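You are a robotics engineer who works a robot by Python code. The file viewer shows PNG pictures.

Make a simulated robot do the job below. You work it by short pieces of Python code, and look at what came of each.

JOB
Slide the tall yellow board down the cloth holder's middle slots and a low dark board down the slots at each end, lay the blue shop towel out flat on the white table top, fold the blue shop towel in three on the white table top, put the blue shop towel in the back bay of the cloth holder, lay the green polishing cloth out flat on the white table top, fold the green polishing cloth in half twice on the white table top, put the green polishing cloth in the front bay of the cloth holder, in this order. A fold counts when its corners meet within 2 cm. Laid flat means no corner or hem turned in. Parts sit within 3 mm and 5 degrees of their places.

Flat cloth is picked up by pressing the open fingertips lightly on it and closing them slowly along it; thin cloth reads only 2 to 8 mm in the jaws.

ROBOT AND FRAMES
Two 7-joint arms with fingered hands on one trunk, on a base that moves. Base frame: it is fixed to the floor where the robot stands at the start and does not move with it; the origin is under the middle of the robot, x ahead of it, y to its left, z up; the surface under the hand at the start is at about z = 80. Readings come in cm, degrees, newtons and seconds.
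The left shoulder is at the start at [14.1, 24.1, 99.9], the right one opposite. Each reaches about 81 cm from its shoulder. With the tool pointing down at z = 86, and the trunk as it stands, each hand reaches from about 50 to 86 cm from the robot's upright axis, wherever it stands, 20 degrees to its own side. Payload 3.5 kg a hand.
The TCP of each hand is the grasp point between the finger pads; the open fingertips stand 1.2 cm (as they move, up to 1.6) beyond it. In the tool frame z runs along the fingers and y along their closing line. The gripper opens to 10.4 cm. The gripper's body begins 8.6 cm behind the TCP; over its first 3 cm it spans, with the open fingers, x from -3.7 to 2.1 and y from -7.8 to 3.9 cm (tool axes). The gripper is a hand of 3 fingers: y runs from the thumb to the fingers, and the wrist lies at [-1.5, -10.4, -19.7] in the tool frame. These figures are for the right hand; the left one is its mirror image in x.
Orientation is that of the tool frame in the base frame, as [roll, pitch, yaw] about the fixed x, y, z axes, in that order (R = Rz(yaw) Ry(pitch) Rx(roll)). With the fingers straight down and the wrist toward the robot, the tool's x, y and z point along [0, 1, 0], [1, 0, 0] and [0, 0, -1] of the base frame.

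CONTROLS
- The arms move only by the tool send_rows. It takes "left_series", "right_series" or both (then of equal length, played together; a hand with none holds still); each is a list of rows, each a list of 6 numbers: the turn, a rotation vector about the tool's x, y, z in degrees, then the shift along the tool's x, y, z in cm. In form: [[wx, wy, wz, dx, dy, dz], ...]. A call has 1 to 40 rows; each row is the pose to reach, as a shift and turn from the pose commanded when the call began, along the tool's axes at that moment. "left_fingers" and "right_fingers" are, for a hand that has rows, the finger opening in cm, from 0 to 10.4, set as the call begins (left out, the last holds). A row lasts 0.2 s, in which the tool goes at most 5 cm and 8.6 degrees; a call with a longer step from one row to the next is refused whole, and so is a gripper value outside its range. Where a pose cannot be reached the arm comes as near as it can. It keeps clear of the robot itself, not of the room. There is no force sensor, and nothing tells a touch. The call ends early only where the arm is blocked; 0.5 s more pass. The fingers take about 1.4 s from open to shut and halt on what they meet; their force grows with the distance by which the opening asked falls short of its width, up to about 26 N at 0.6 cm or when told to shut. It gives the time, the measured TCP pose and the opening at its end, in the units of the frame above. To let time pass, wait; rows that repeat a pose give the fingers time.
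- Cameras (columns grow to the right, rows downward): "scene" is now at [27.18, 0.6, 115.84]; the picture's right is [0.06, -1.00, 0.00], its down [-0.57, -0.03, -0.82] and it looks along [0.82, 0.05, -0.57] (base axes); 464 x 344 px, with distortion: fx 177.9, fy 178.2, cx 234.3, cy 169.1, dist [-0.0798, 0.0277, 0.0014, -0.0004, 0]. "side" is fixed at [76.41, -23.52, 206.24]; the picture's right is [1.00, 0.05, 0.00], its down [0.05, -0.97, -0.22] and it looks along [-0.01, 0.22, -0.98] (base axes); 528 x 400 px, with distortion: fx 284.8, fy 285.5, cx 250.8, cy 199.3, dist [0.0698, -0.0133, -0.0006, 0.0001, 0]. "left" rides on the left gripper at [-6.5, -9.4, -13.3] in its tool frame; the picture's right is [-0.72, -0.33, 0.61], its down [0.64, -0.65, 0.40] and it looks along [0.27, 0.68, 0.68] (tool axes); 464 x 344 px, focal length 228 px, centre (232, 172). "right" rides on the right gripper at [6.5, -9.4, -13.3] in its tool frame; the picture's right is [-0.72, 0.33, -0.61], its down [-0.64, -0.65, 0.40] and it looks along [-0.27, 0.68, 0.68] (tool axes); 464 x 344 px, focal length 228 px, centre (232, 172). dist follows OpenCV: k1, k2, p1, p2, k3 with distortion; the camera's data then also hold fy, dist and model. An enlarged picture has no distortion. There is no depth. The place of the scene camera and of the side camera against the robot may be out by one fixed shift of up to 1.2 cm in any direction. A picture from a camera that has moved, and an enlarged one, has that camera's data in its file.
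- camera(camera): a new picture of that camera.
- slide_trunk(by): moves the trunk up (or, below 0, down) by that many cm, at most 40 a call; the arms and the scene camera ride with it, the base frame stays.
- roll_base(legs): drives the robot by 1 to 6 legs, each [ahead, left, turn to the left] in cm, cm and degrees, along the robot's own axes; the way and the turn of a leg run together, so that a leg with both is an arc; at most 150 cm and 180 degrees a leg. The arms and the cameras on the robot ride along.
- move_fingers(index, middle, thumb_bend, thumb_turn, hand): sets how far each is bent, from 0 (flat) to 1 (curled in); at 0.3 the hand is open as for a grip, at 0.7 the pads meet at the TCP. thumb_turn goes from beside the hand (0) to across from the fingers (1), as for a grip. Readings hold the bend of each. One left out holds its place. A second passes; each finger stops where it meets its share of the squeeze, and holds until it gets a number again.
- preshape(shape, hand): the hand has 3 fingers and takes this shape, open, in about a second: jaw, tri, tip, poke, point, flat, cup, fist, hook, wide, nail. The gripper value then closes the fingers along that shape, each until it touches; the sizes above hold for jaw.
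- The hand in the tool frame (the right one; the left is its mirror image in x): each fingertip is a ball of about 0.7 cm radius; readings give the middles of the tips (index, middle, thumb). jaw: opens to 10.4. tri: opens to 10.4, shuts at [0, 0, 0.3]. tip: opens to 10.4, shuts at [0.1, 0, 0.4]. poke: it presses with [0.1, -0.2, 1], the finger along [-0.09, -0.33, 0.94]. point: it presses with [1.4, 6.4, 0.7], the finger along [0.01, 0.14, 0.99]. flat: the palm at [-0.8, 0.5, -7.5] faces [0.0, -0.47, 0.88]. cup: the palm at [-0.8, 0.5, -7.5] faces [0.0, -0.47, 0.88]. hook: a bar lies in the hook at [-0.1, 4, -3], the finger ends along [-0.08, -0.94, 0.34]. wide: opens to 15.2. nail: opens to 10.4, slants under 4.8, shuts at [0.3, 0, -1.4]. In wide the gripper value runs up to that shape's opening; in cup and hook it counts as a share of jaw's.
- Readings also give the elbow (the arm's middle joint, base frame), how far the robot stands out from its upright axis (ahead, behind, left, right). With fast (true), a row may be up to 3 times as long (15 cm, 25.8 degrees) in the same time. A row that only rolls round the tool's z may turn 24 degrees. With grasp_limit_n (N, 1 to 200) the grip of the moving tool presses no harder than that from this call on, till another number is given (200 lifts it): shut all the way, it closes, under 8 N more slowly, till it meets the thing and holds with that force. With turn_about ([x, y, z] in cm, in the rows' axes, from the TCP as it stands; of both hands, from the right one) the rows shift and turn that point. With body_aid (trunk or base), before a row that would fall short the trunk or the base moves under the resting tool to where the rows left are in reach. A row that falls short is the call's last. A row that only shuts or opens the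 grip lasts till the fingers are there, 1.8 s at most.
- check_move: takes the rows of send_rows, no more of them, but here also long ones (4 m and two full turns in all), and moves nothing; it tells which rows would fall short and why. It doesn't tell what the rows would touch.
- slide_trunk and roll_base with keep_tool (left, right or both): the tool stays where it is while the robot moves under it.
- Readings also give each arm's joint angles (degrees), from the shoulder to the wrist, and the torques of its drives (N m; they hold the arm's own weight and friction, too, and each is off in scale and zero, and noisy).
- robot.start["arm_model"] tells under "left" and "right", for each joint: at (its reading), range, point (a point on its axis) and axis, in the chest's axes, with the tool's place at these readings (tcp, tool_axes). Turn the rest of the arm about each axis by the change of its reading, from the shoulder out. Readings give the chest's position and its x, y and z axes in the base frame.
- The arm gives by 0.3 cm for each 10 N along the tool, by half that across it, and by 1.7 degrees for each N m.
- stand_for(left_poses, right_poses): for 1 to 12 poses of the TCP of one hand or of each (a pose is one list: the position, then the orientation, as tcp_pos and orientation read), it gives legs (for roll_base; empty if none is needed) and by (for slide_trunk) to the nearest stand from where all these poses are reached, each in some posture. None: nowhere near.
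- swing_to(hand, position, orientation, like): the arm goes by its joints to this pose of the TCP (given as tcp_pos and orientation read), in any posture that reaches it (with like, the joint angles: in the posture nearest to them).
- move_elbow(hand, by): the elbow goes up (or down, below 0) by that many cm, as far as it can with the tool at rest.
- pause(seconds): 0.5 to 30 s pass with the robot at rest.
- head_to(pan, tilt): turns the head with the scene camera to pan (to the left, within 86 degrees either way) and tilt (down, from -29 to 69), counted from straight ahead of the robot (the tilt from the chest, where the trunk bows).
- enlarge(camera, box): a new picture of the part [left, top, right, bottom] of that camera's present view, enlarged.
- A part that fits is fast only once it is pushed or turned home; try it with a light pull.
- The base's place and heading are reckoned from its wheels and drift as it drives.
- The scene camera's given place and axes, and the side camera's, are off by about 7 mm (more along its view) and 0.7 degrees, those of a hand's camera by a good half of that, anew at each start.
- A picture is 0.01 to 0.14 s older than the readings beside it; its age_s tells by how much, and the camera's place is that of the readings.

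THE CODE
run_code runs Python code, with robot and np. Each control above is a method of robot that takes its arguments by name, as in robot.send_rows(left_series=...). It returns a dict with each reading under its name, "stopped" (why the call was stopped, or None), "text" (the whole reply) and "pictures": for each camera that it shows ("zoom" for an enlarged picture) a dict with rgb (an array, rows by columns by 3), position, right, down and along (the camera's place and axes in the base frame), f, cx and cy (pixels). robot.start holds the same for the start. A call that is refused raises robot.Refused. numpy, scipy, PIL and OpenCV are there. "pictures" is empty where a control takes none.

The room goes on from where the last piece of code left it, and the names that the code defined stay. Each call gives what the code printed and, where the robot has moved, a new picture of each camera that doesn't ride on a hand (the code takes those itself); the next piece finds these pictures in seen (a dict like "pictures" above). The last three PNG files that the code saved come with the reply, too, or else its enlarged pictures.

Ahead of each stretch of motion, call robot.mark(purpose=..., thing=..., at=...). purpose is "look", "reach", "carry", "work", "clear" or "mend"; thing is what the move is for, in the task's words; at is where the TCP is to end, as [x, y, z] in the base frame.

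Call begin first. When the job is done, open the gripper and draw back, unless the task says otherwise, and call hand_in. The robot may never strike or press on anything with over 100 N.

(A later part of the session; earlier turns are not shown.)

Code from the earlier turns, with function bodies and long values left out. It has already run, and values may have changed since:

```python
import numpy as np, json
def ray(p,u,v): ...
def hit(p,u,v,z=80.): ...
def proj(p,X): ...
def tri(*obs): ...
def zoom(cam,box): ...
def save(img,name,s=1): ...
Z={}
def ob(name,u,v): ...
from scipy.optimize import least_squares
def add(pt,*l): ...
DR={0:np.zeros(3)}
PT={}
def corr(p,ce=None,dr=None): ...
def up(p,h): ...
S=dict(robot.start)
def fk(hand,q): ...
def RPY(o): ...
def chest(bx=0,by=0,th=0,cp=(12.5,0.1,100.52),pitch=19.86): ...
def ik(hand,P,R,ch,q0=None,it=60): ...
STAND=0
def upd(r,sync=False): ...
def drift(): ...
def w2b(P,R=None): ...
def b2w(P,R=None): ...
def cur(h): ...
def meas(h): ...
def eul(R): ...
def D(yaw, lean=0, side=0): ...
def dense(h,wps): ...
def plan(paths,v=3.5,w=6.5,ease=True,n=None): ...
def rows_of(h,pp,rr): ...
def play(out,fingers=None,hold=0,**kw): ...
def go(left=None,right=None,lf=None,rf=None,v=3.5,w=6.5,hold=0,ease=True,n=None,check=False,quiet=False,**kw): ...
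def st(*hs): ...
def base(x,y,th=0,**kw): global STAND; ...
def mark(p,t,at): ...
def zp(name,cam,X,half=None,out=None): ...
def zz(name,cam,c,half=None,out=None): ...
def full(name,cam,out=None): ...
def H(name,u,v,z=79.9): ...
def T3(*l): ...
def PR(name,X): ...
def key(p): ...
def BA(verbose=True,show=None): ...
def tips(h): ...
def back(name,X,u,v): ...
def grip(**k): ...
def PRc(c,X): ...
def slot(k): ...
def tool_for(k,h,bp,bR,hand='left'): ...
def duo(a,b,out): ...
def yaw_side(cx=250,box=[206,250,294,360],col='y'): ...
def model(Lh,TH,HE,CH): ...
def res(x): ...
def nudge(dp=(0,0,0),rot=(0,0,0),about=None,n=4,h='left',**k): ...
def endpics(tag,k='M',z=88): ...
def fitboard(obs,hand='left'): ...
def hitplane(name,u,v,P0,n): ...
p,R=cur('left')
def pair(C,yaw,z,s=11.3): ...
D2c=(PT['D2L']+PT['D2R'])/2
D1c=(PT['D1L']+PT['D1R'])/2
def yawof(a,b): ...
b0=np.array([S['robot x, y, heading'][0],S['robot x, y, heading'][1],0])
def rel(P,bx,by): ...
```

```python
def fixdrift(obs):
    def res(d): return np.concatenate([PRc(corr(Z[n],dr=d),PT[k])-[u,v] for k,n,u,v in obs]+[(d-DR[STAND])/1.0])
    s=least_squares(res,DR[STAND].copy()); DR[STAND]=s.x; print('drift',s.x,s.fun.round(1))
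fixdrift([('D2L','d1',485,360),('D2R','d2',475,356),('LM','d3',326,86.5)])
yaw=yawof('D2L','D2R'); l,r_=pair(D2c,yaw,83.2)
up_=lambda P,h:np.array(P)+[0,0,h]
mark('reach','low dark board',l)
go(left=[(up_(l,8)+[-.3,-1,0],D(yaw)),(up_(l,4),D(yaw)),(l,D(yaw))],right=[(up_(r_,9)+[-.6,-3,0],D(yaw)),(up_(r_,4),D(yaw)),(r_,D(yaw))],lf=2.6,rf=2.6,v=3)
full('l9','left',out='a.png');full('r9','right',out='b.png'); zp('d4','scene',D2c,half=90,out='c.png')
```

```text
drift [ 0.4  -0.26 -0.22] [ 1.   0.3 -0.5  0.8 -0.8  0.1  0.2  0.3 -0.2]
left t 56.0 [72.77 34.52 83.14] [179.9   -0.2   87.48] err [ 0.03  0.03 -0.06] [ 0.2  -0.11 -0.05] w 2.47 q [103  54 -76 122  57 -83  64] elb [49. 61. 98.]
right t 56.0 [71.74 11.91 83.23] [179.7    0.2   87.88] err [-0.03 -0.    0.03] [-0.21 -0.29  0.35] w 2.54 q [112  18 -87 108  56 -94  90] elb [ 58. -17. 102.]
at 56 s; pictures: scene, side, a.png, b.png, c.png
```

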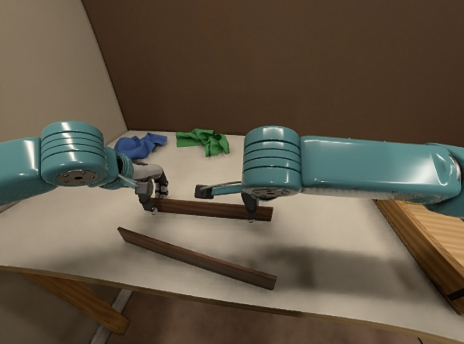

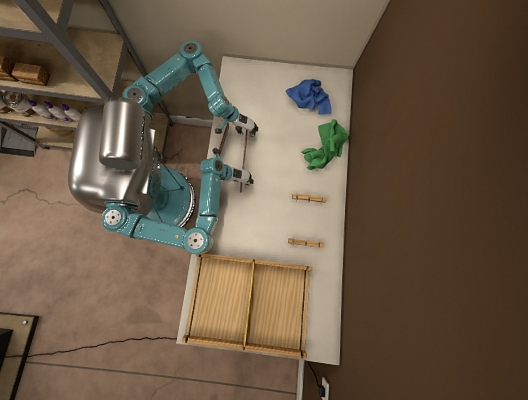

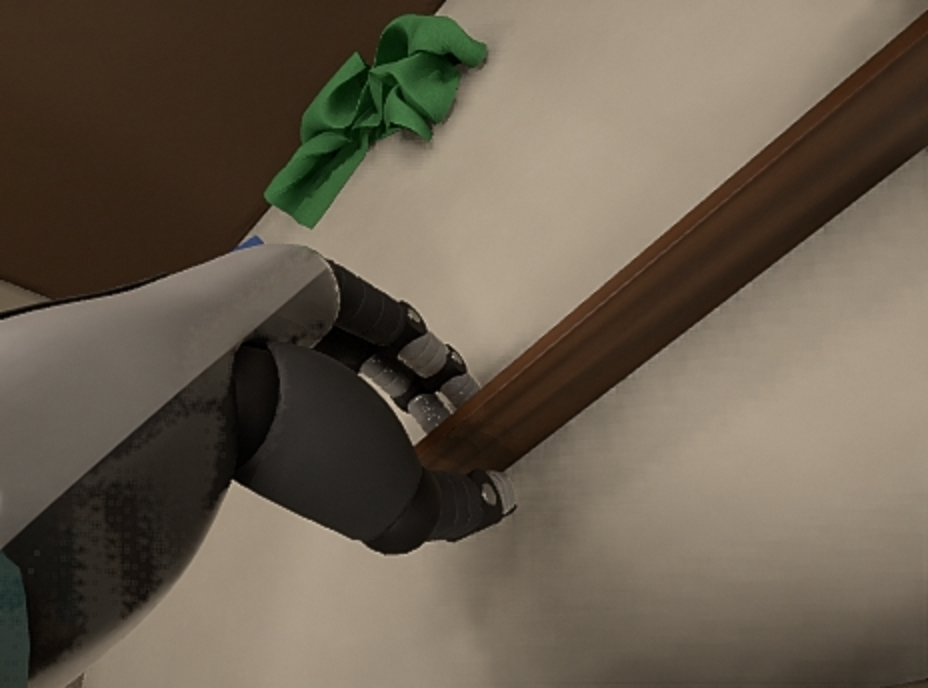

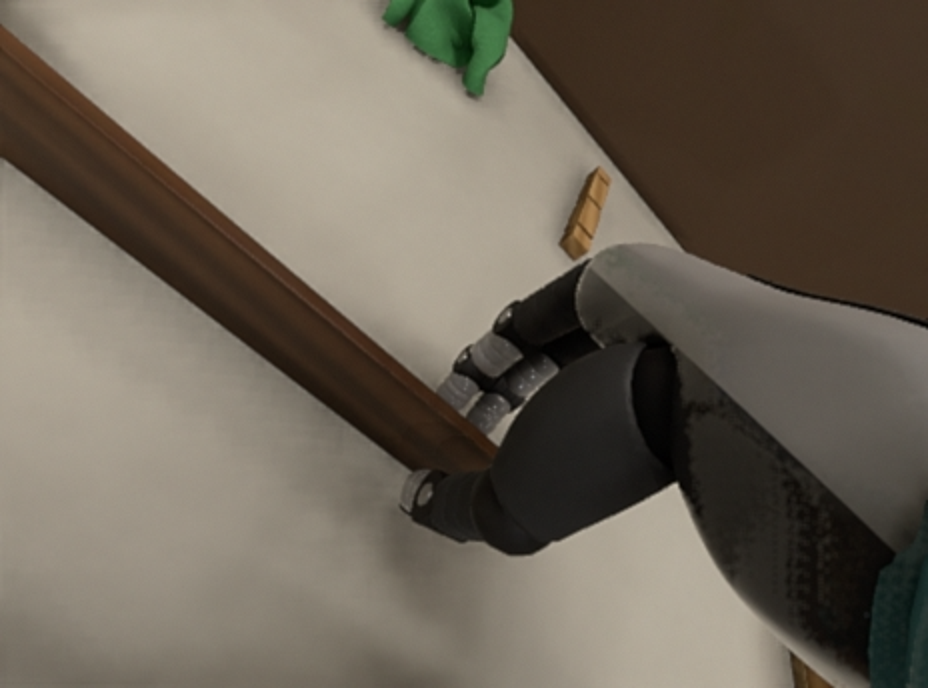

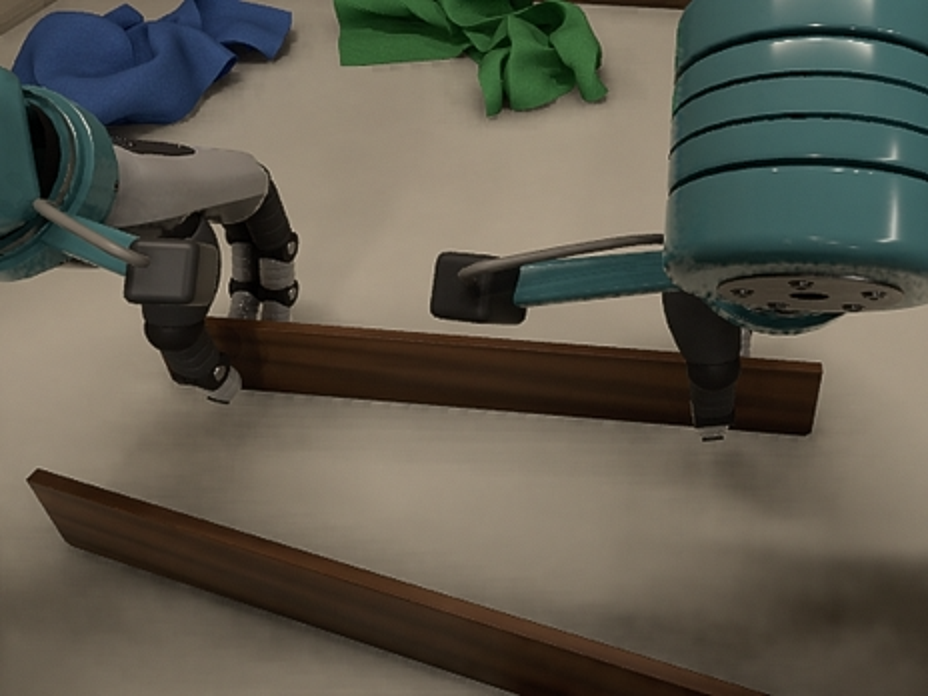

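```python
grip(left=0,right=0,lim=8)
def both(poses,**k):
    # poses: list of (centre, R) of a frame riding with both hands; GF holds each hand in that frame
    return go(**{h:[(np.array(C)+Rb@GF[h][0],Rb@GF[h][1]) for C,Rb in poses] for h in GF},**k)
def setframe(C,Rb):
    global GF; GF={h:(Rb.T@(cur(h)[0]-C),Rb.T@cur(h)[1]) for h in('left','right')}
def Rz(a): return RPY([0,0,a])
TZ=80.06
C0=np.r_[D2c[:2],TZ]; setframe(C0,Rz(yaw-90))
cB,RB_=slot('B'); mark('carry','low dark board',cB+[0.8,11.3,9])
bw=b2w([*S['robot x, y, heading'][:2],0])
Ct=np.r_[cB[:2]-[25,-40]+bw[:2],91.5]
both([(C0+[0,0,3],Rz(yaw-90)),(C0+[5,-3,9.5],Rz(-3)),(Ct,RB_)],v=3)
base(25,-40); st()
print(S['left_fingertips'],S['right_fingertips'])
endpics('12',k='B',z=91)
```

```text
grip {'left': (0.02, [[-0.64, 0.81, 0.46], [1.17, 0.82, 0.33], [-0.02, -0.93, 0.34]]), 'right': (0.17, [[0.57, 0.67, 0.36], [-1.09, 0.71, 0.39], [0.02, -0.98, 0.27]])}
left t 60.2 [90.39 24.82 94.77] [179.8    0.    85.88] err [-0.1  -0.    0.13] [-0.01 -0.2  -0.1 ] w 0.02 q [118  14 -73  55  64 -80  36] elb [ 58.  42. 106.]
right t 60.2 [89.11  2.24 94.75] [179.9    0.    86.08] err [ 0.21 -0.04  0.11] [-0.01 -0.1   0.1 ] w 0.17 q [121  16 -80  60  65 -82  48] elb [ 58. -15. 106.]
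base [24.61, -40.33, 0.2] chest [36.81, -40.34, 100.8]
left t 63.7 [100.34 -29.32  94.8 ] [179.7    0.    86.28] err [0. 0. 0.] [0. 0. 0.] w 0.02 q [118  14 -73  56  64 -80  36] elb [ 68. -11. 105.]
right t 63.7 [ 99.17 -51.92  94.79] [-179.9     0.     86.28] err [0. 0. 0.] [0. 0. 0.] w 0.23 q [121  16 -80  60  65 -82  48] elb [ 68. -70. 106.]
[[-0.61, 0.77, 0.4], [1.09, 0.83, 0.37], [-0.02, -0.93, 0.34]] [[0.57, 0.67, 0.36], [-1.09, 0.71, 0.39], [0.02, -0.98, 0.27]]
at 64 s; pictures: scene, side, a.png, b.png, c.png
```

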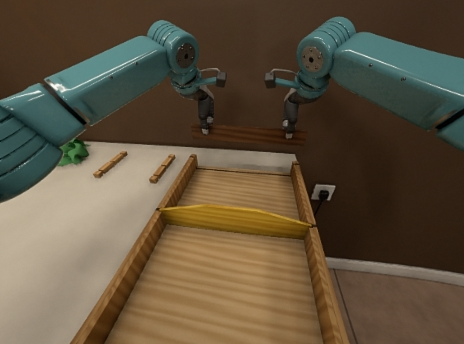

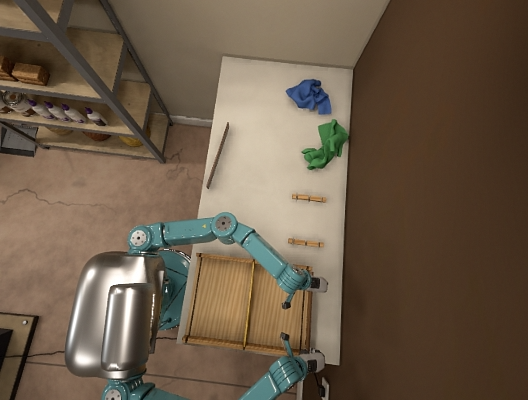

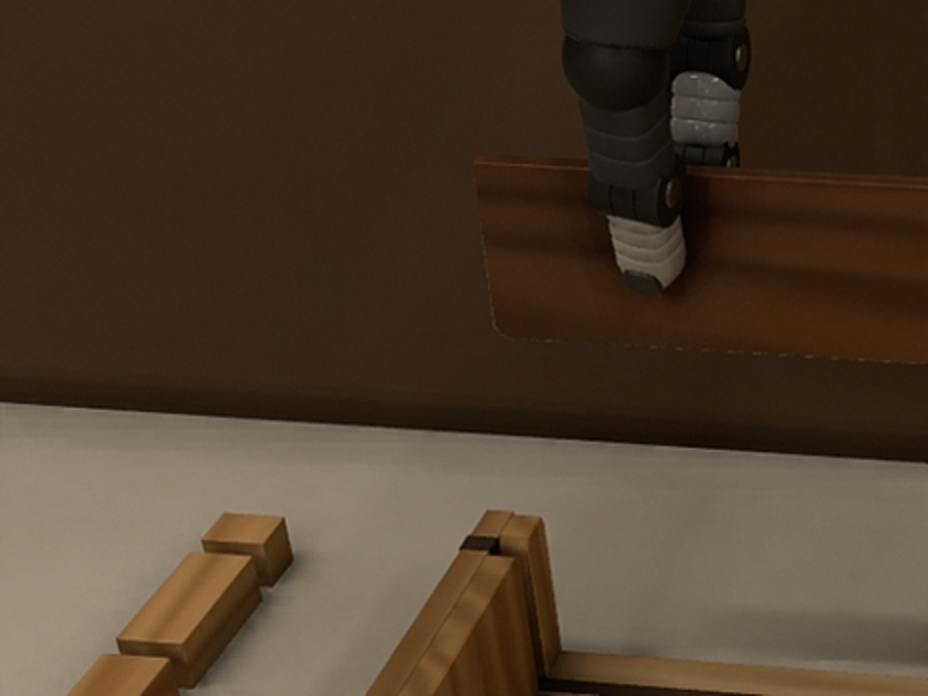

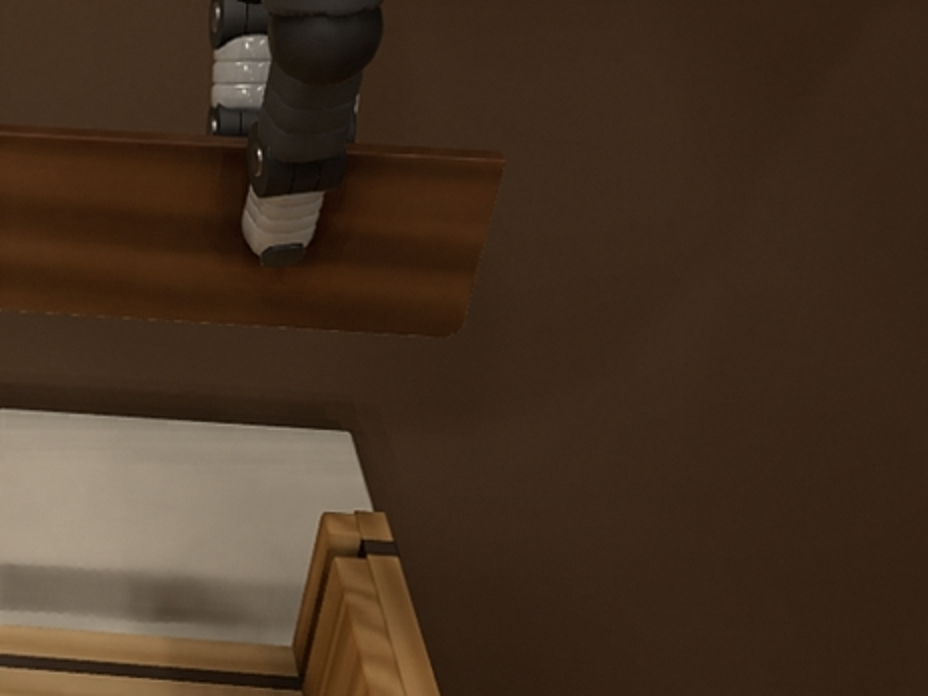

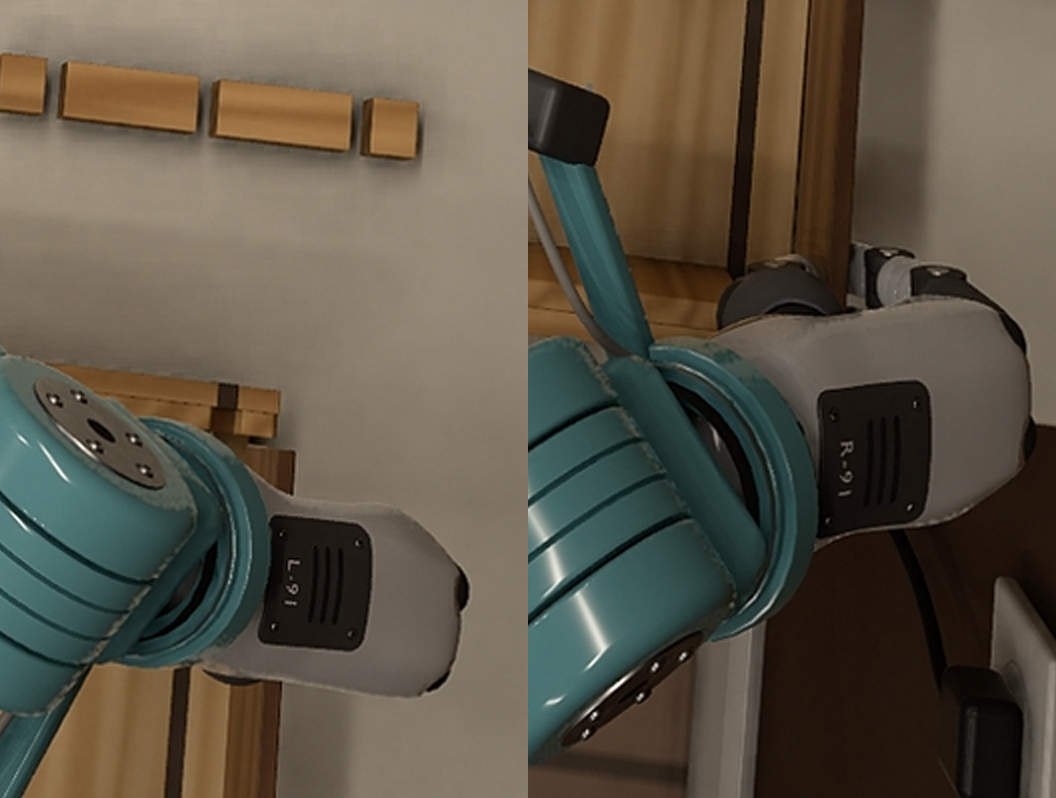

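```python
zp('d5','scene',PT['LM'],out='a.png');zp('d6','scene',PT['RM'],out='b.png');zp('s9','side',[99.7,-40,92],out='c.png')
print(PR('d5',PT['LM']),PR('d6',PT['RM']),PR('cL12',PT['LB']),PR('cR12',PT['RB']))
```

```text
[[477.23 337.42]] [[456.61 342.56]] [[503.76 543.47]] [[406.66 548.46]]
at 64 s; pictures: a.png, b.png, c.png
```

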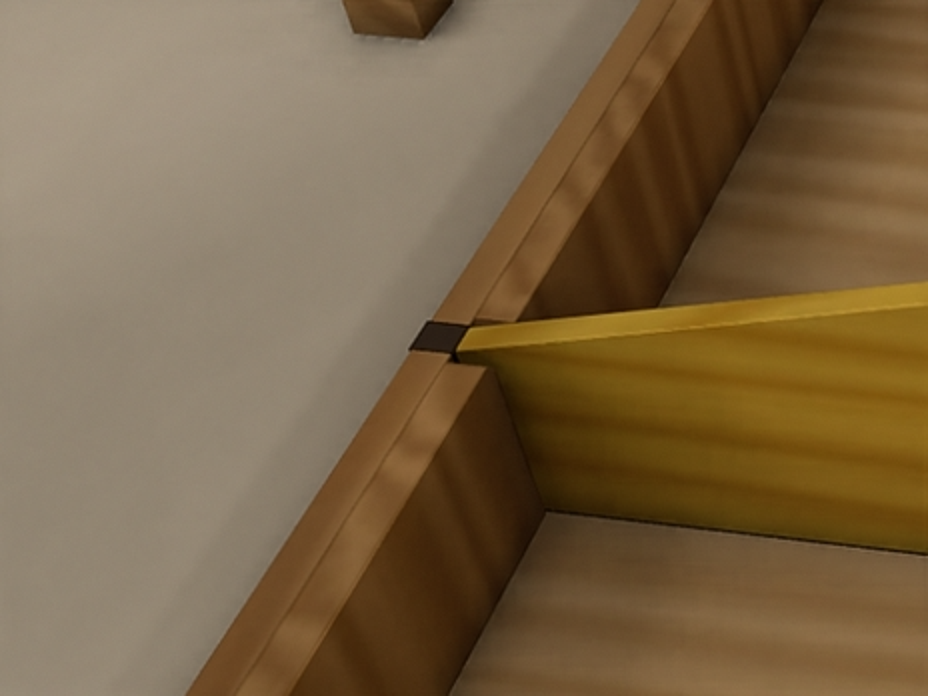

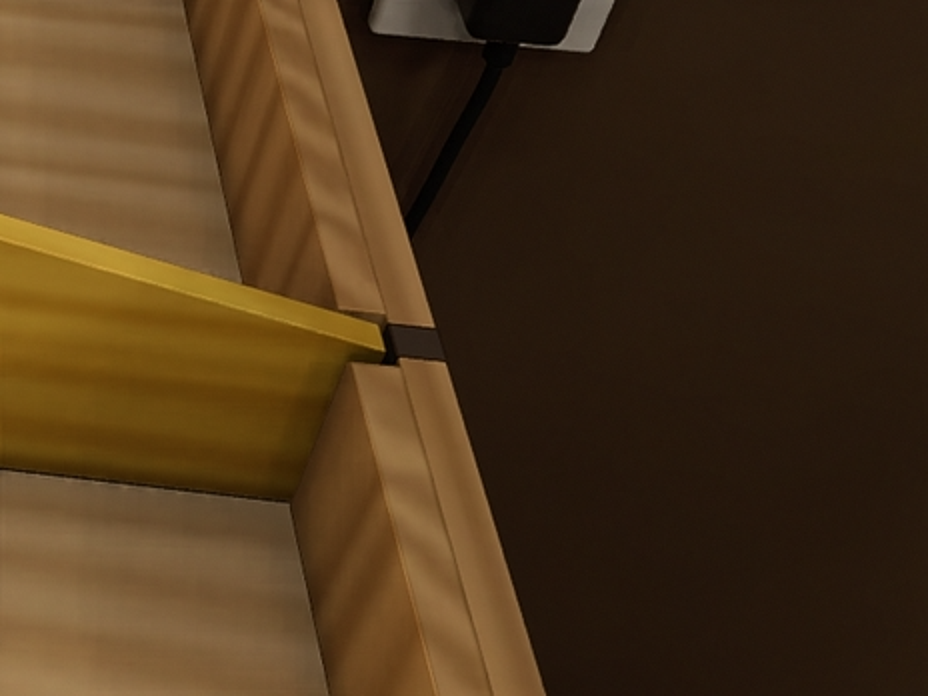

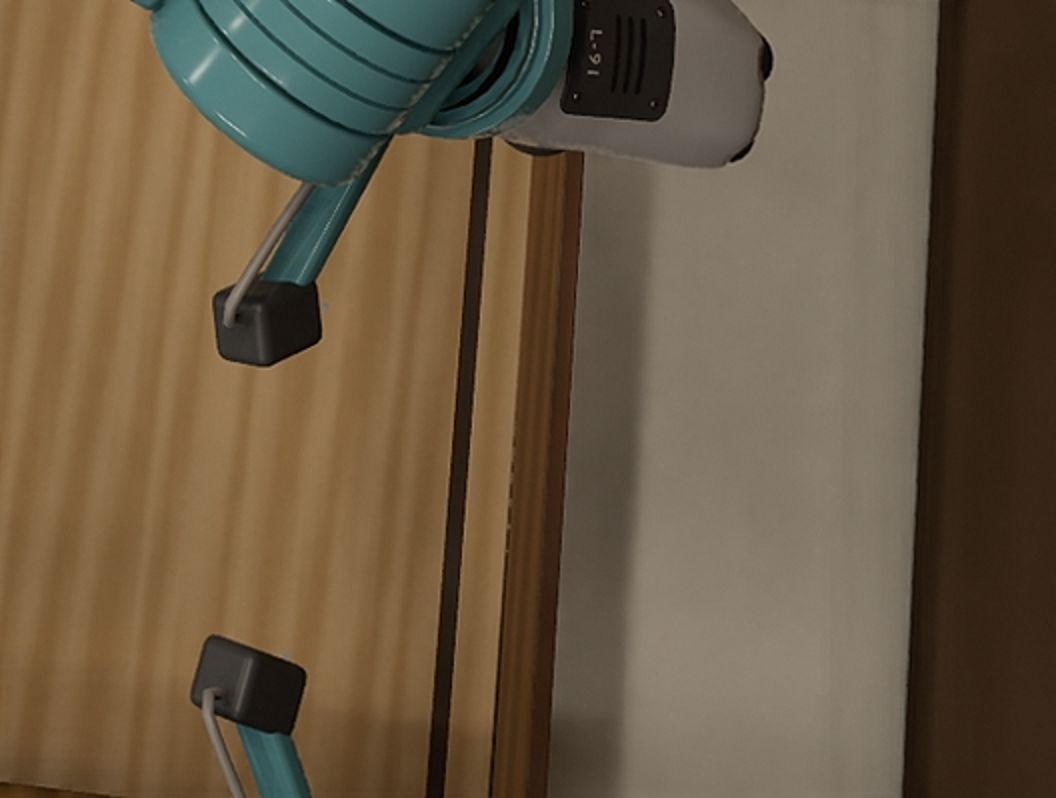

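```python
fixdrift([('LM','d5',439,336.5),('RM','d6',416,343),('LB','cL12',479,543.5),('RB','cR12',380,548)])
BM=model(15.9,.56,4.5,.3); Lh=15.9
EDG=dict(tf=('TLf','TRf'),tn=('TLn','TRn'),bn=('BLl','BRl'))
BM['BLf']=BM['BLl']+[.56,0,0];BM['BRf']=BM['BRl']+[.56,0,0];EDG['bf']=('BLf','BRf')
def fitboard2(obs,k,init):
    cams={n:corr(Z[n]) for _,n,_,_ in obs}
    def res(x):
        Rb=RPY(x[3:]); o=[]
        for kk,n,u,v in obs:
            w=1 if Z[n]['cam'] in('side','scene') else 3
            if kk in EDG:
                a,b=[PRc(cams[n],x[:3]+Rb@BM[e]) for e in EDG[kk]]; t=(b-a)/np.linalg.norm(b-a); o.append([(t[0]*(v-a[1])-t[1]*(u-a[0]))/w])
            else: o.append((PRc(cams[n],x[:3]+Rb@BM[kk])-[u,v])/w)
        return np.concatenate(o+[[x[4]/10]])
    s=least_squares(res,np.r_[init,0,0,-4]); Rb=RPY(s.x[3:]); c,Rs=slot(k)
    print('board',s.x,'res',s.fun.round(1))
    print('bottom ends in slot frame',Rs.T@(s.x[:3]+Rb@[0,Lh,0]-c),Rs.T@(s.x[:3]+Rb@[0,-Lh,0]-c))
    return s.x[:3],Rb
bp,bR=fitboard2([('TLn','cL12',474,165),('BLu','cL12',495,326),('BLl','cL12',507,337),('TRn','cR12',504,162),('BRu','cR12',463,326),('BRl','cR12',449,336),('TLf','sL12',295+264,451),('tf','s9',584,155),('tf','s9',548,795),('bn','s9',530,158),('bn','s9',492,795),('tf','sR12',847-264,300),('bn','sR12',792-264,250)],'B',cB+[0,0,6])
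print('hands in board frame',[bR.T@(meas(h)[0]-bp) for h in('left','right')])
```

```text
drift [ 0.41 -0.98 -0.17] [ 0.8  0.1 -0.3  0.1 -0.7 -0.4 -0.   0.7  0.  -0.7  0.1]
board [ 99.48 -41.29  91.75   0.29   1.34  -3.42] res [-1.8 -3.1 -0.8  1.6  0.5  2.6  2.4 -3.3  0.2  1.6 -1.7  2.3  0.4  1.1  0.2 -1.9  1.5 -0.4 -0.1  3.   0.1]
bottom ends in slot frame [-0.33 14.84  6.36] [  0.01 -16.96   6.2 ]
hands in board frame [array([ 0.15, 11.34,  2.99]), array([  0.35, -11.3 ,   3.1 ])]
at 64 s; pictures: none, as the robot has not moved
```

```python
BM=model(15.88,.56,4.6,.3); Lh=15.88; BM['BLf']=BM['BLl']+[.56,0,0];BM['BRf']=BM['BRl']+[.56,0,0]
bp,bR=fitboard2([('TLn','cL12',474,165),('BLu','cL12',495,326),('BLl','cL12',507,337),('TRn','cR12',504,162),('BRu','cR12',463,326),('BRl','cR12',449,336),('TLf','sL12',295+264,451),('tf','s9',584,155),('tf','s9',548,795),('bn','s9',530,158),('bn','s9',492,795),('tf','sR12',847-264,300),('bn','sR12',792-264,250)],'B',cB+[0,0,6])
setframe(bp,bR); mark('carry','low dark board',cB+[.8,11.3,3.5])
both([(cB+[0,-.2,2.5],RB_),(cB+[0,0,.5],RB_)],v=1.5)
zp('cL13','scene',PT['LB']+[0,0,1.5],out='a.png');zp('cR13','scene',PT['RB']+[0,0,1.5],out='b.png');zp('s10','side',[99.7,-32,86],half=55,out='c.png')
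```

```text
board [ 99.49 -41.29  91.72   0.29   0.72  -3.44] res [-1.8 -5.3  0.3  2.7  1.6  3.6  2.5 -5.7 -1.1  2.6 -3.   3.1 -0.1  1.7 -0.4 -2.6  1.8 -0.2 -0.7  3.2  0.1]
bottom ends in slot frame [-0.31 14.82  6.33] [  0.02 -16.94   6.17]
left t 65.2 [100.74 -28.98  89.  ] [179.2    0.4   85.73] err [ 0.07 -0.04  0.  ] [-0.1   0.23 -0.01] w 0.02 q [111  19 -74  63  60 -75  39] elb [ 68.  -9. 102.]
right t 65.2 [ 99.26 -51.49  88.94] [179.5    0.4   85.53] err [-0.03  0.05 -0.16] [-0.11  0.13 -0.21] w 0.23 q [115  16 -82  66  60 -79  54] elb [ 68. -70. 104.]
at 65 s; pictures: scene, side, a.png, b.png, c.png
```

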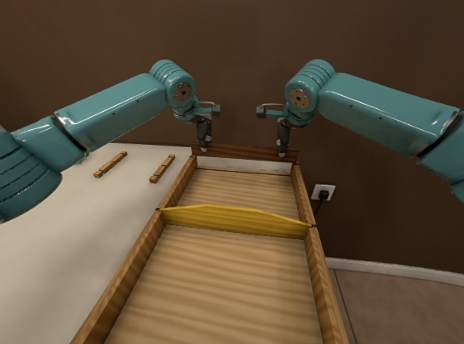

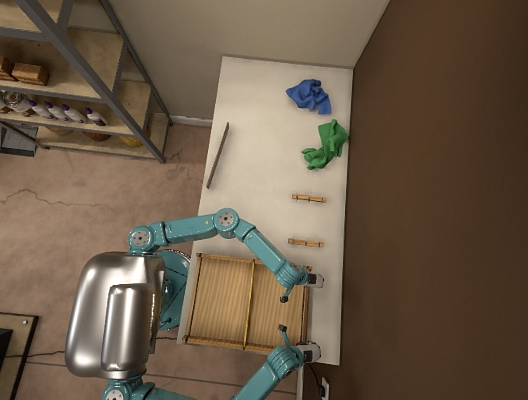

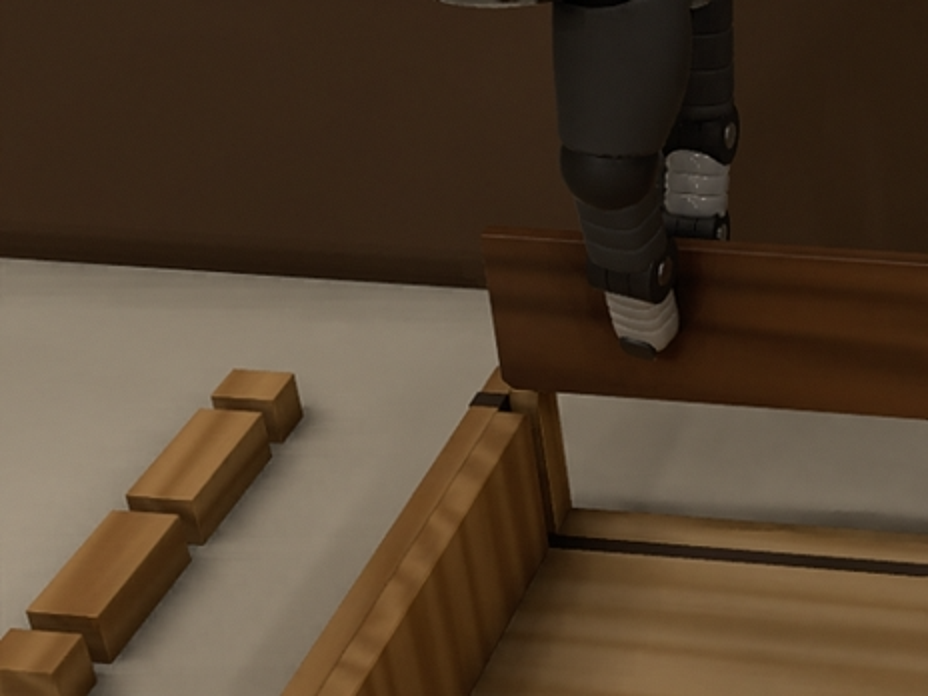

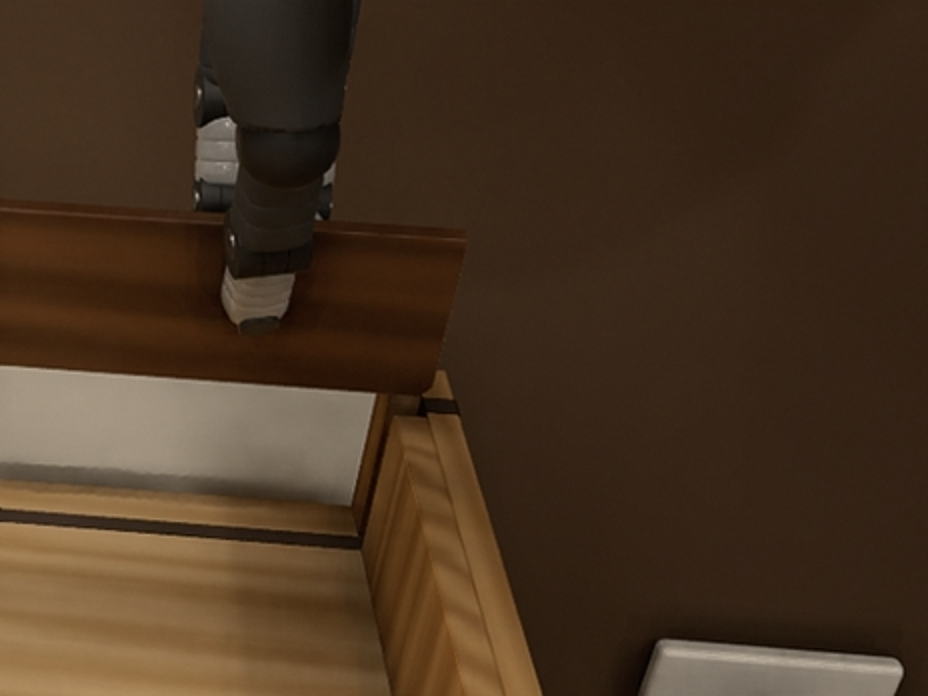

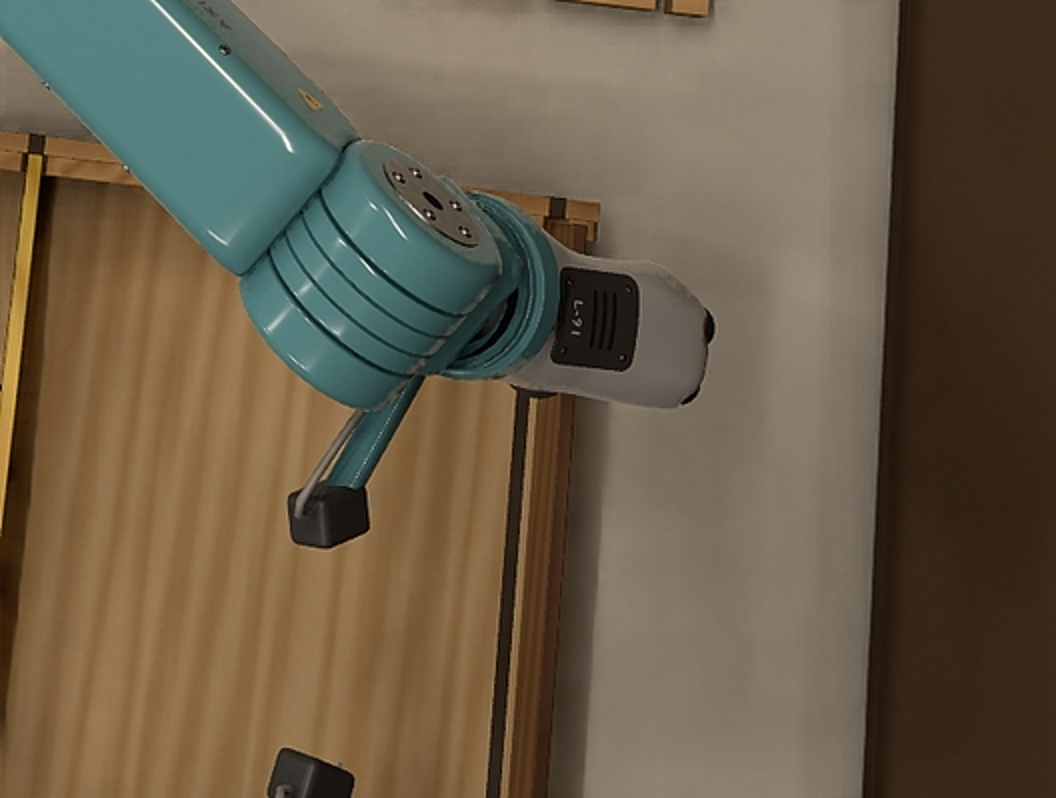

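```python
BM=model(15.88,.56,4.42,.3); BM['BLf']=BM['BLl']+[.56,0,0];BM['BRf']=BM['BRl']+[.56,0,0]
print(PR('cL13',PT['LB']),PR('cR13',PT['RB']),PR('s10',PT['LB']))
bp,bR=fitboard2([('TLn','cL13',481,237),('BLu','cL13',501,378),('BLl','cL13',513,389),('TRn','cR13',467,240),('BRu','cR13',434,386),('BRl','cR13',422,395),('TLf','s10',587,225),('tf','s10',576,400),('tf','s10',549,795),('bn','s10',536,400),('bn','s10',510,795)],'B',cB+[0,0,.5])
zp('s11','side',[99.7,-41,86],out='c.png')
```

```text
[[488.3  399.61]] [[439.68 406.83]] [[557.42 207.57]]
board [ 99.59 -40.37  86.05   0.23   1.57  -3.82] res [ 1.  -1.8  1.2  0.9  1.6  0.7  1.  -1.2 -1.3 -0.4 -4.  -0.2 -0.4  1.7 -1.2 -1.1  0.1 -2.   0.2]
bottom ends in slot frame [-0.17 15.74  0.64] [ -0.06 -16.02   0.52]
at 65 s; pictures: c.png
```

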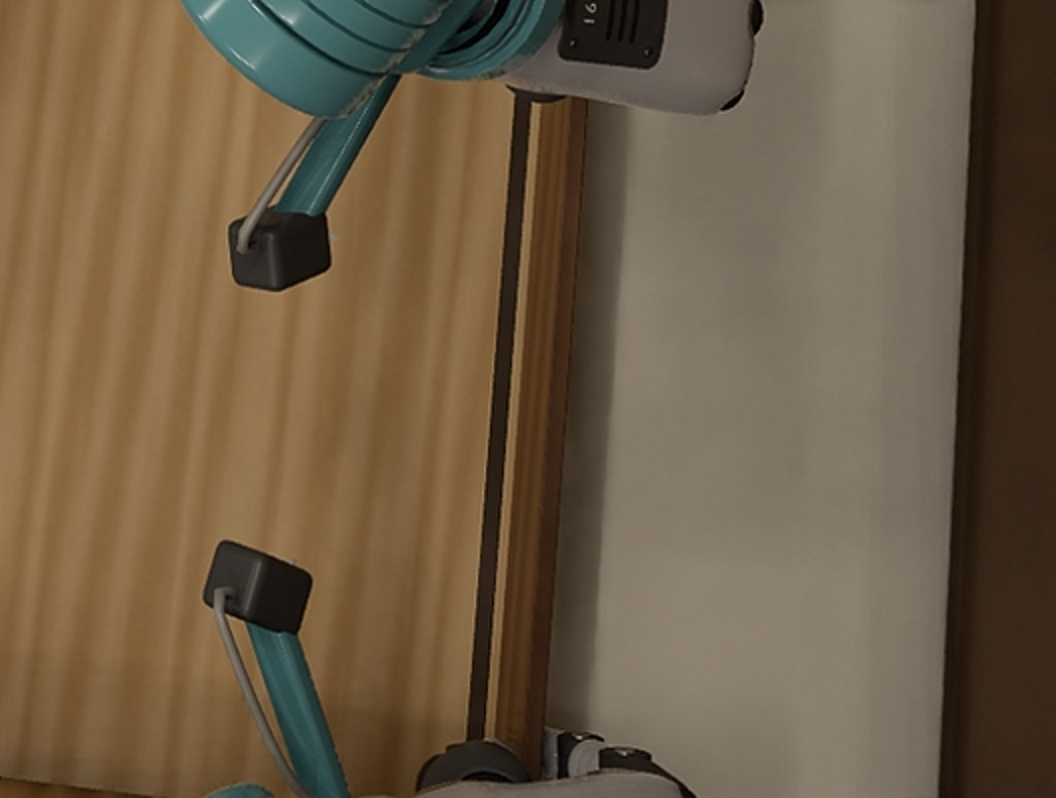

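```python
setframe(bp,RPY([eul(bR)[0],.8,eul(bR)[2]])); mark('carry','low dark board',cB+[.8,11.3,-1.5])
both([(cB+[0,0,.25],RB_),(cB+[0,0,-1.8],RB_)],n=8)
zp('cL14','scene',PT['LB']+[0,0,0],out='a.png');zp('cR14','scene',PT['RB']+[0,0,0],out='b.png')
```

```text
left t 67.3 [100.85 -28.83  86.7 ] [178.2    0.3   85.43] err [ 0.05 -0.03  0.12] [ 0.21  0.   -0.1 ] w 0.02 q [108  20 -74  65  58 -72  40] elb [ 68.  -9. 100.]
right t 67.3 [ 99.26 -51.33  86.75] [178.4    0.3   85.63] err [-0.07  0.06 -0.03] [ 0.19 -0.19  0.1 ] w 0.24 q [112  17 -82  68  58 -77  56] elb [ 69. -70. 102.]
at 67 s; pictures: scene, side, a.png, b.png
```

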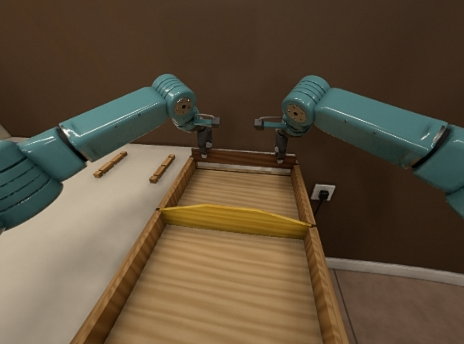

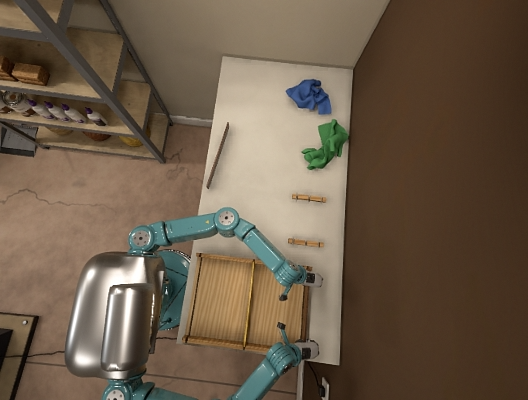

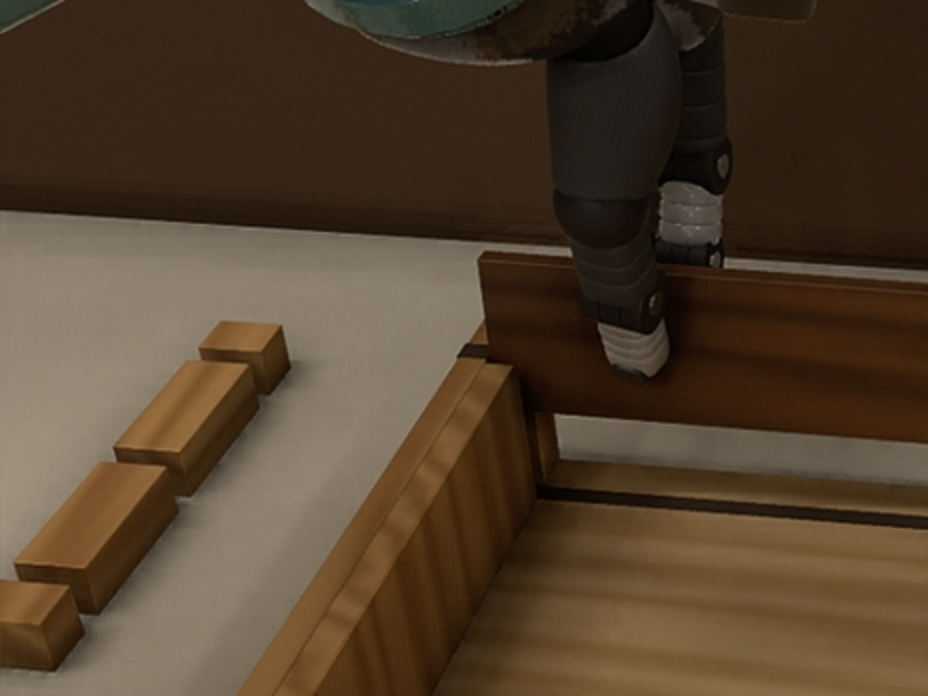

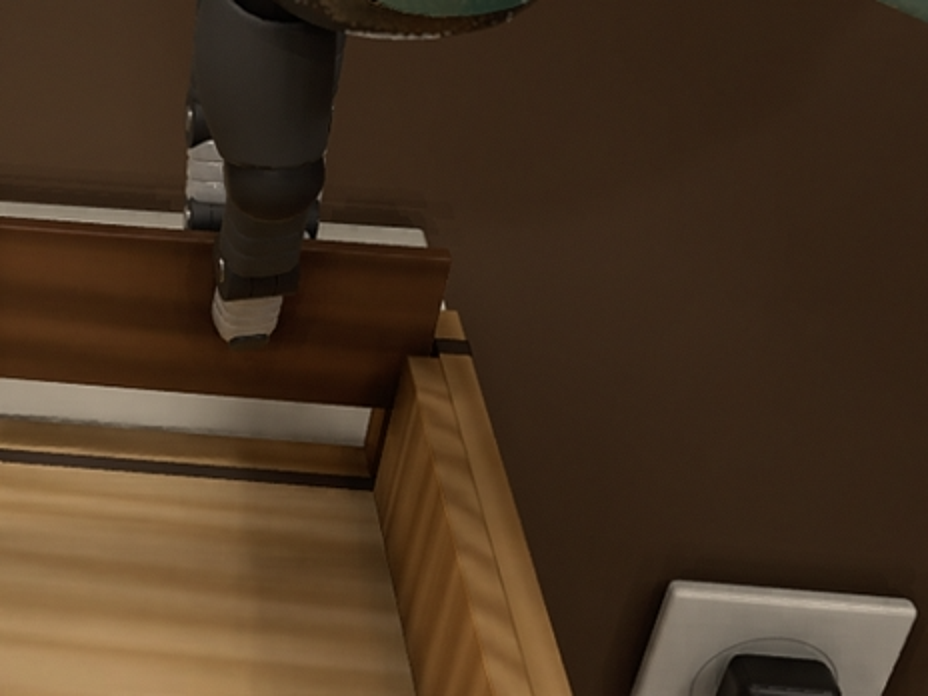

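```python
mark('carry','low dark board',cB+[.8,11.3,-1.6])
both([(cB+[0,0,-4.6],RB_)],n=6)
grip(left=2.6,right=2.6)
zp('cL15','scene',PT['LB']+[0,0,-1],out='a.png');zp('cR15','scene',PT['RB']+[0,0,-1],out='b.png')
yaw=yawof('D1L','D1R'); l,r_=pair(D1c,yaw,83.2)
bw=b2w([*S['robot x, y, heading'][:2],0]); off=np.r_[bw[:2]-[5,12],12]
mark('clear','low dark board',l+off)
pl,Rl=cur('left');pr,Rr=cur('right')
go(left=[(up_(pl,4),Rl),(pl+[-4,3,10.5],D(83)),(l+off,D(yaw))],right=[(up_(pr,4),Rr),(pr+[-5,3,10.5],D(83)),(r_+off,D(yaw))])
zp('cB','scene',cB,half=70,out='c.png')
```

```text
left t 68.8 [100.82 -28.87  83.8 ] [178.2    0.2   85.43] err [ 0.02 -0.07  0.02] [ 0.31 -0.   -0.1 ] w 0.05 q [105  20 -75  66  56 -70  42] elb [68. -8. 99.]
right t 68.8 [ 99.3  -51.29  84.21] [178.4    0.3   85.63] err [-0.03  0.1   0.23] [ 0.19 -0.19  0.1 ] w 0.15 q [110  18 -85  69  56 -74  59] elb [ 68. -71. 101.]
grip {'left': (2.3, [[-0.67, 2.0, 0.41], [1.09, 2.05, 0.4], [-0.05, -2.07, 0.31]]), 'right': (2.63, [[0.61, 1.95, 0.42], [-1.01, 2.02, 0.45], [-0.07, -2.08, 0.35]])}
left t 73.3 [ 82.96 -18.47  95.21] [179.9   -0.    76.23] err [ 0.06 -0.08  0.01] [-0.02 -0.1  -0.28] w 2.29 q [113  55 -65 112  77 -88  42] elb [ 58.   7. 102.]
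right t 73.3 [ 77.6  -40.29  95.14] [179.8   -0.2   76.43] err [-0.02  0.08 -0.06] [ 0.15 -0.24 -0.08] w 2.67 q [136   9 -89 102  81 -99 104] elb [ 66. -66. 114.]
at 73 s; pictures: scene, side, a.png, b.png, c.png
```

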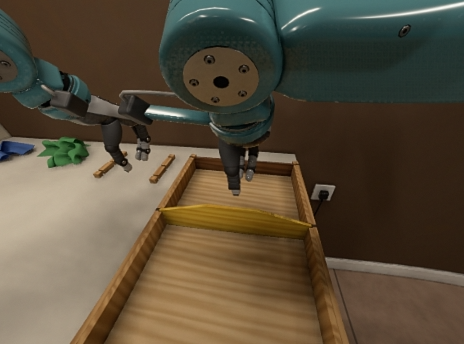

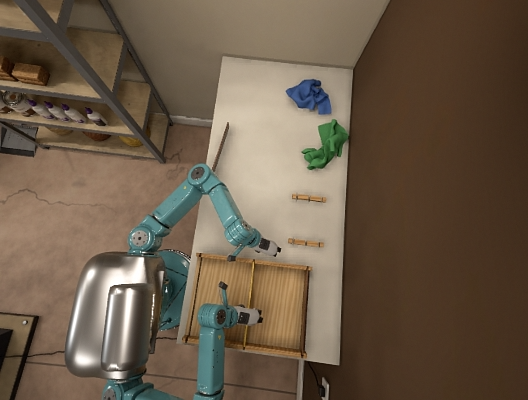

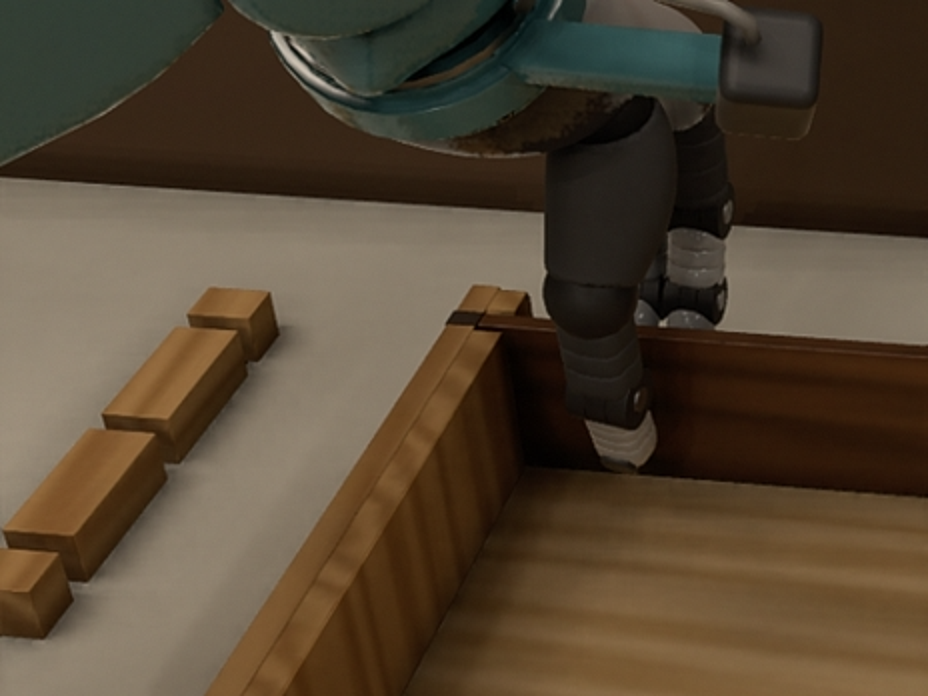

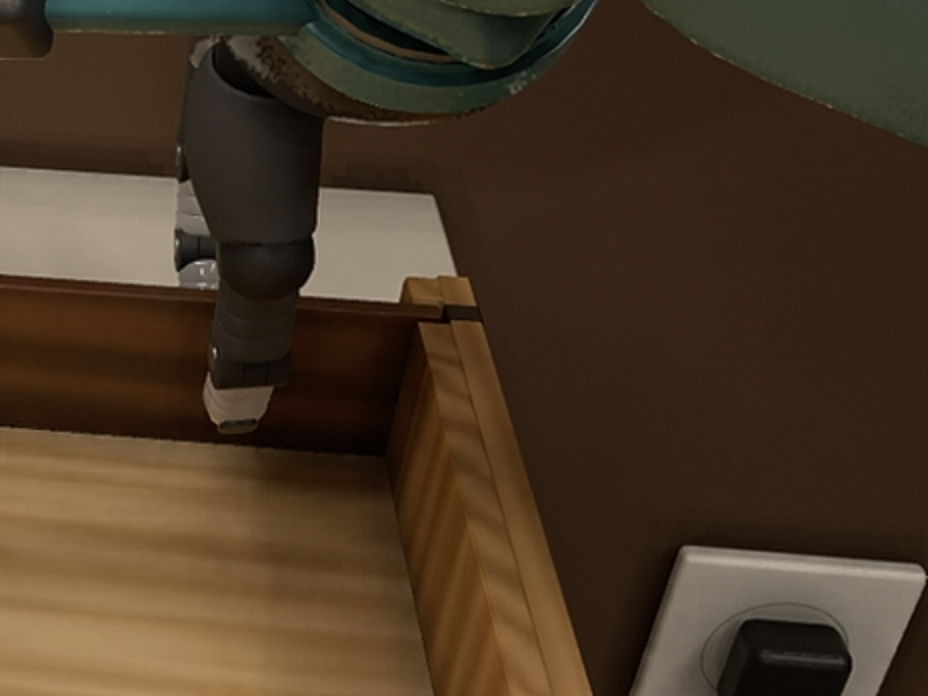

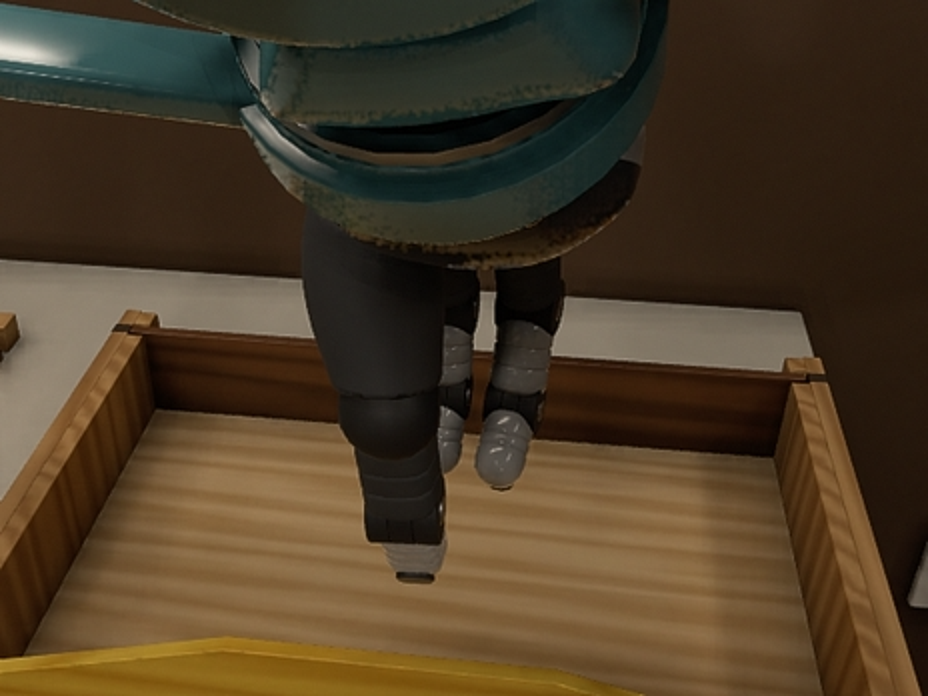

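```python
mark('reach','low dark board',l)
base(5,12); st()
zp('d7','scene',PT['D1L'],out='a.png');zp('d8','scene',PT['D1R'],out='b.png');zp('d9','scene',PT['LF'],out='c.png')
print(PR('d7',PT['D1L']),PR('d8',PT['D1R']),PR('d9',PT['LF']))
```

```text
base [4.93, 12.23, 0.2] chest [16.96, 12.35, 100.77]
left t 76.6 [63.46 34.28 95.08] [179.9    0.    76.13] err [0. 0. 0.] [0. 0. 0.] w 2.29 q [113  55 -65 112  77 -88  42] elb [ 38.  59. 103.]
right t 76.6 [57.92 12.36 95.25] [179.7   -0.2   76.23] err [0. 0. 0.] [0. 0. 0.] w 2.67 q [136   9 -89 102  81 -99 104] elb [ 46. -13. 114.]
[[472.1  343.19]] [[456.25 343.87]] [[470.13 354.13]]
at 77 s; pictures: scene, side, a.png, b.png, c.png
```

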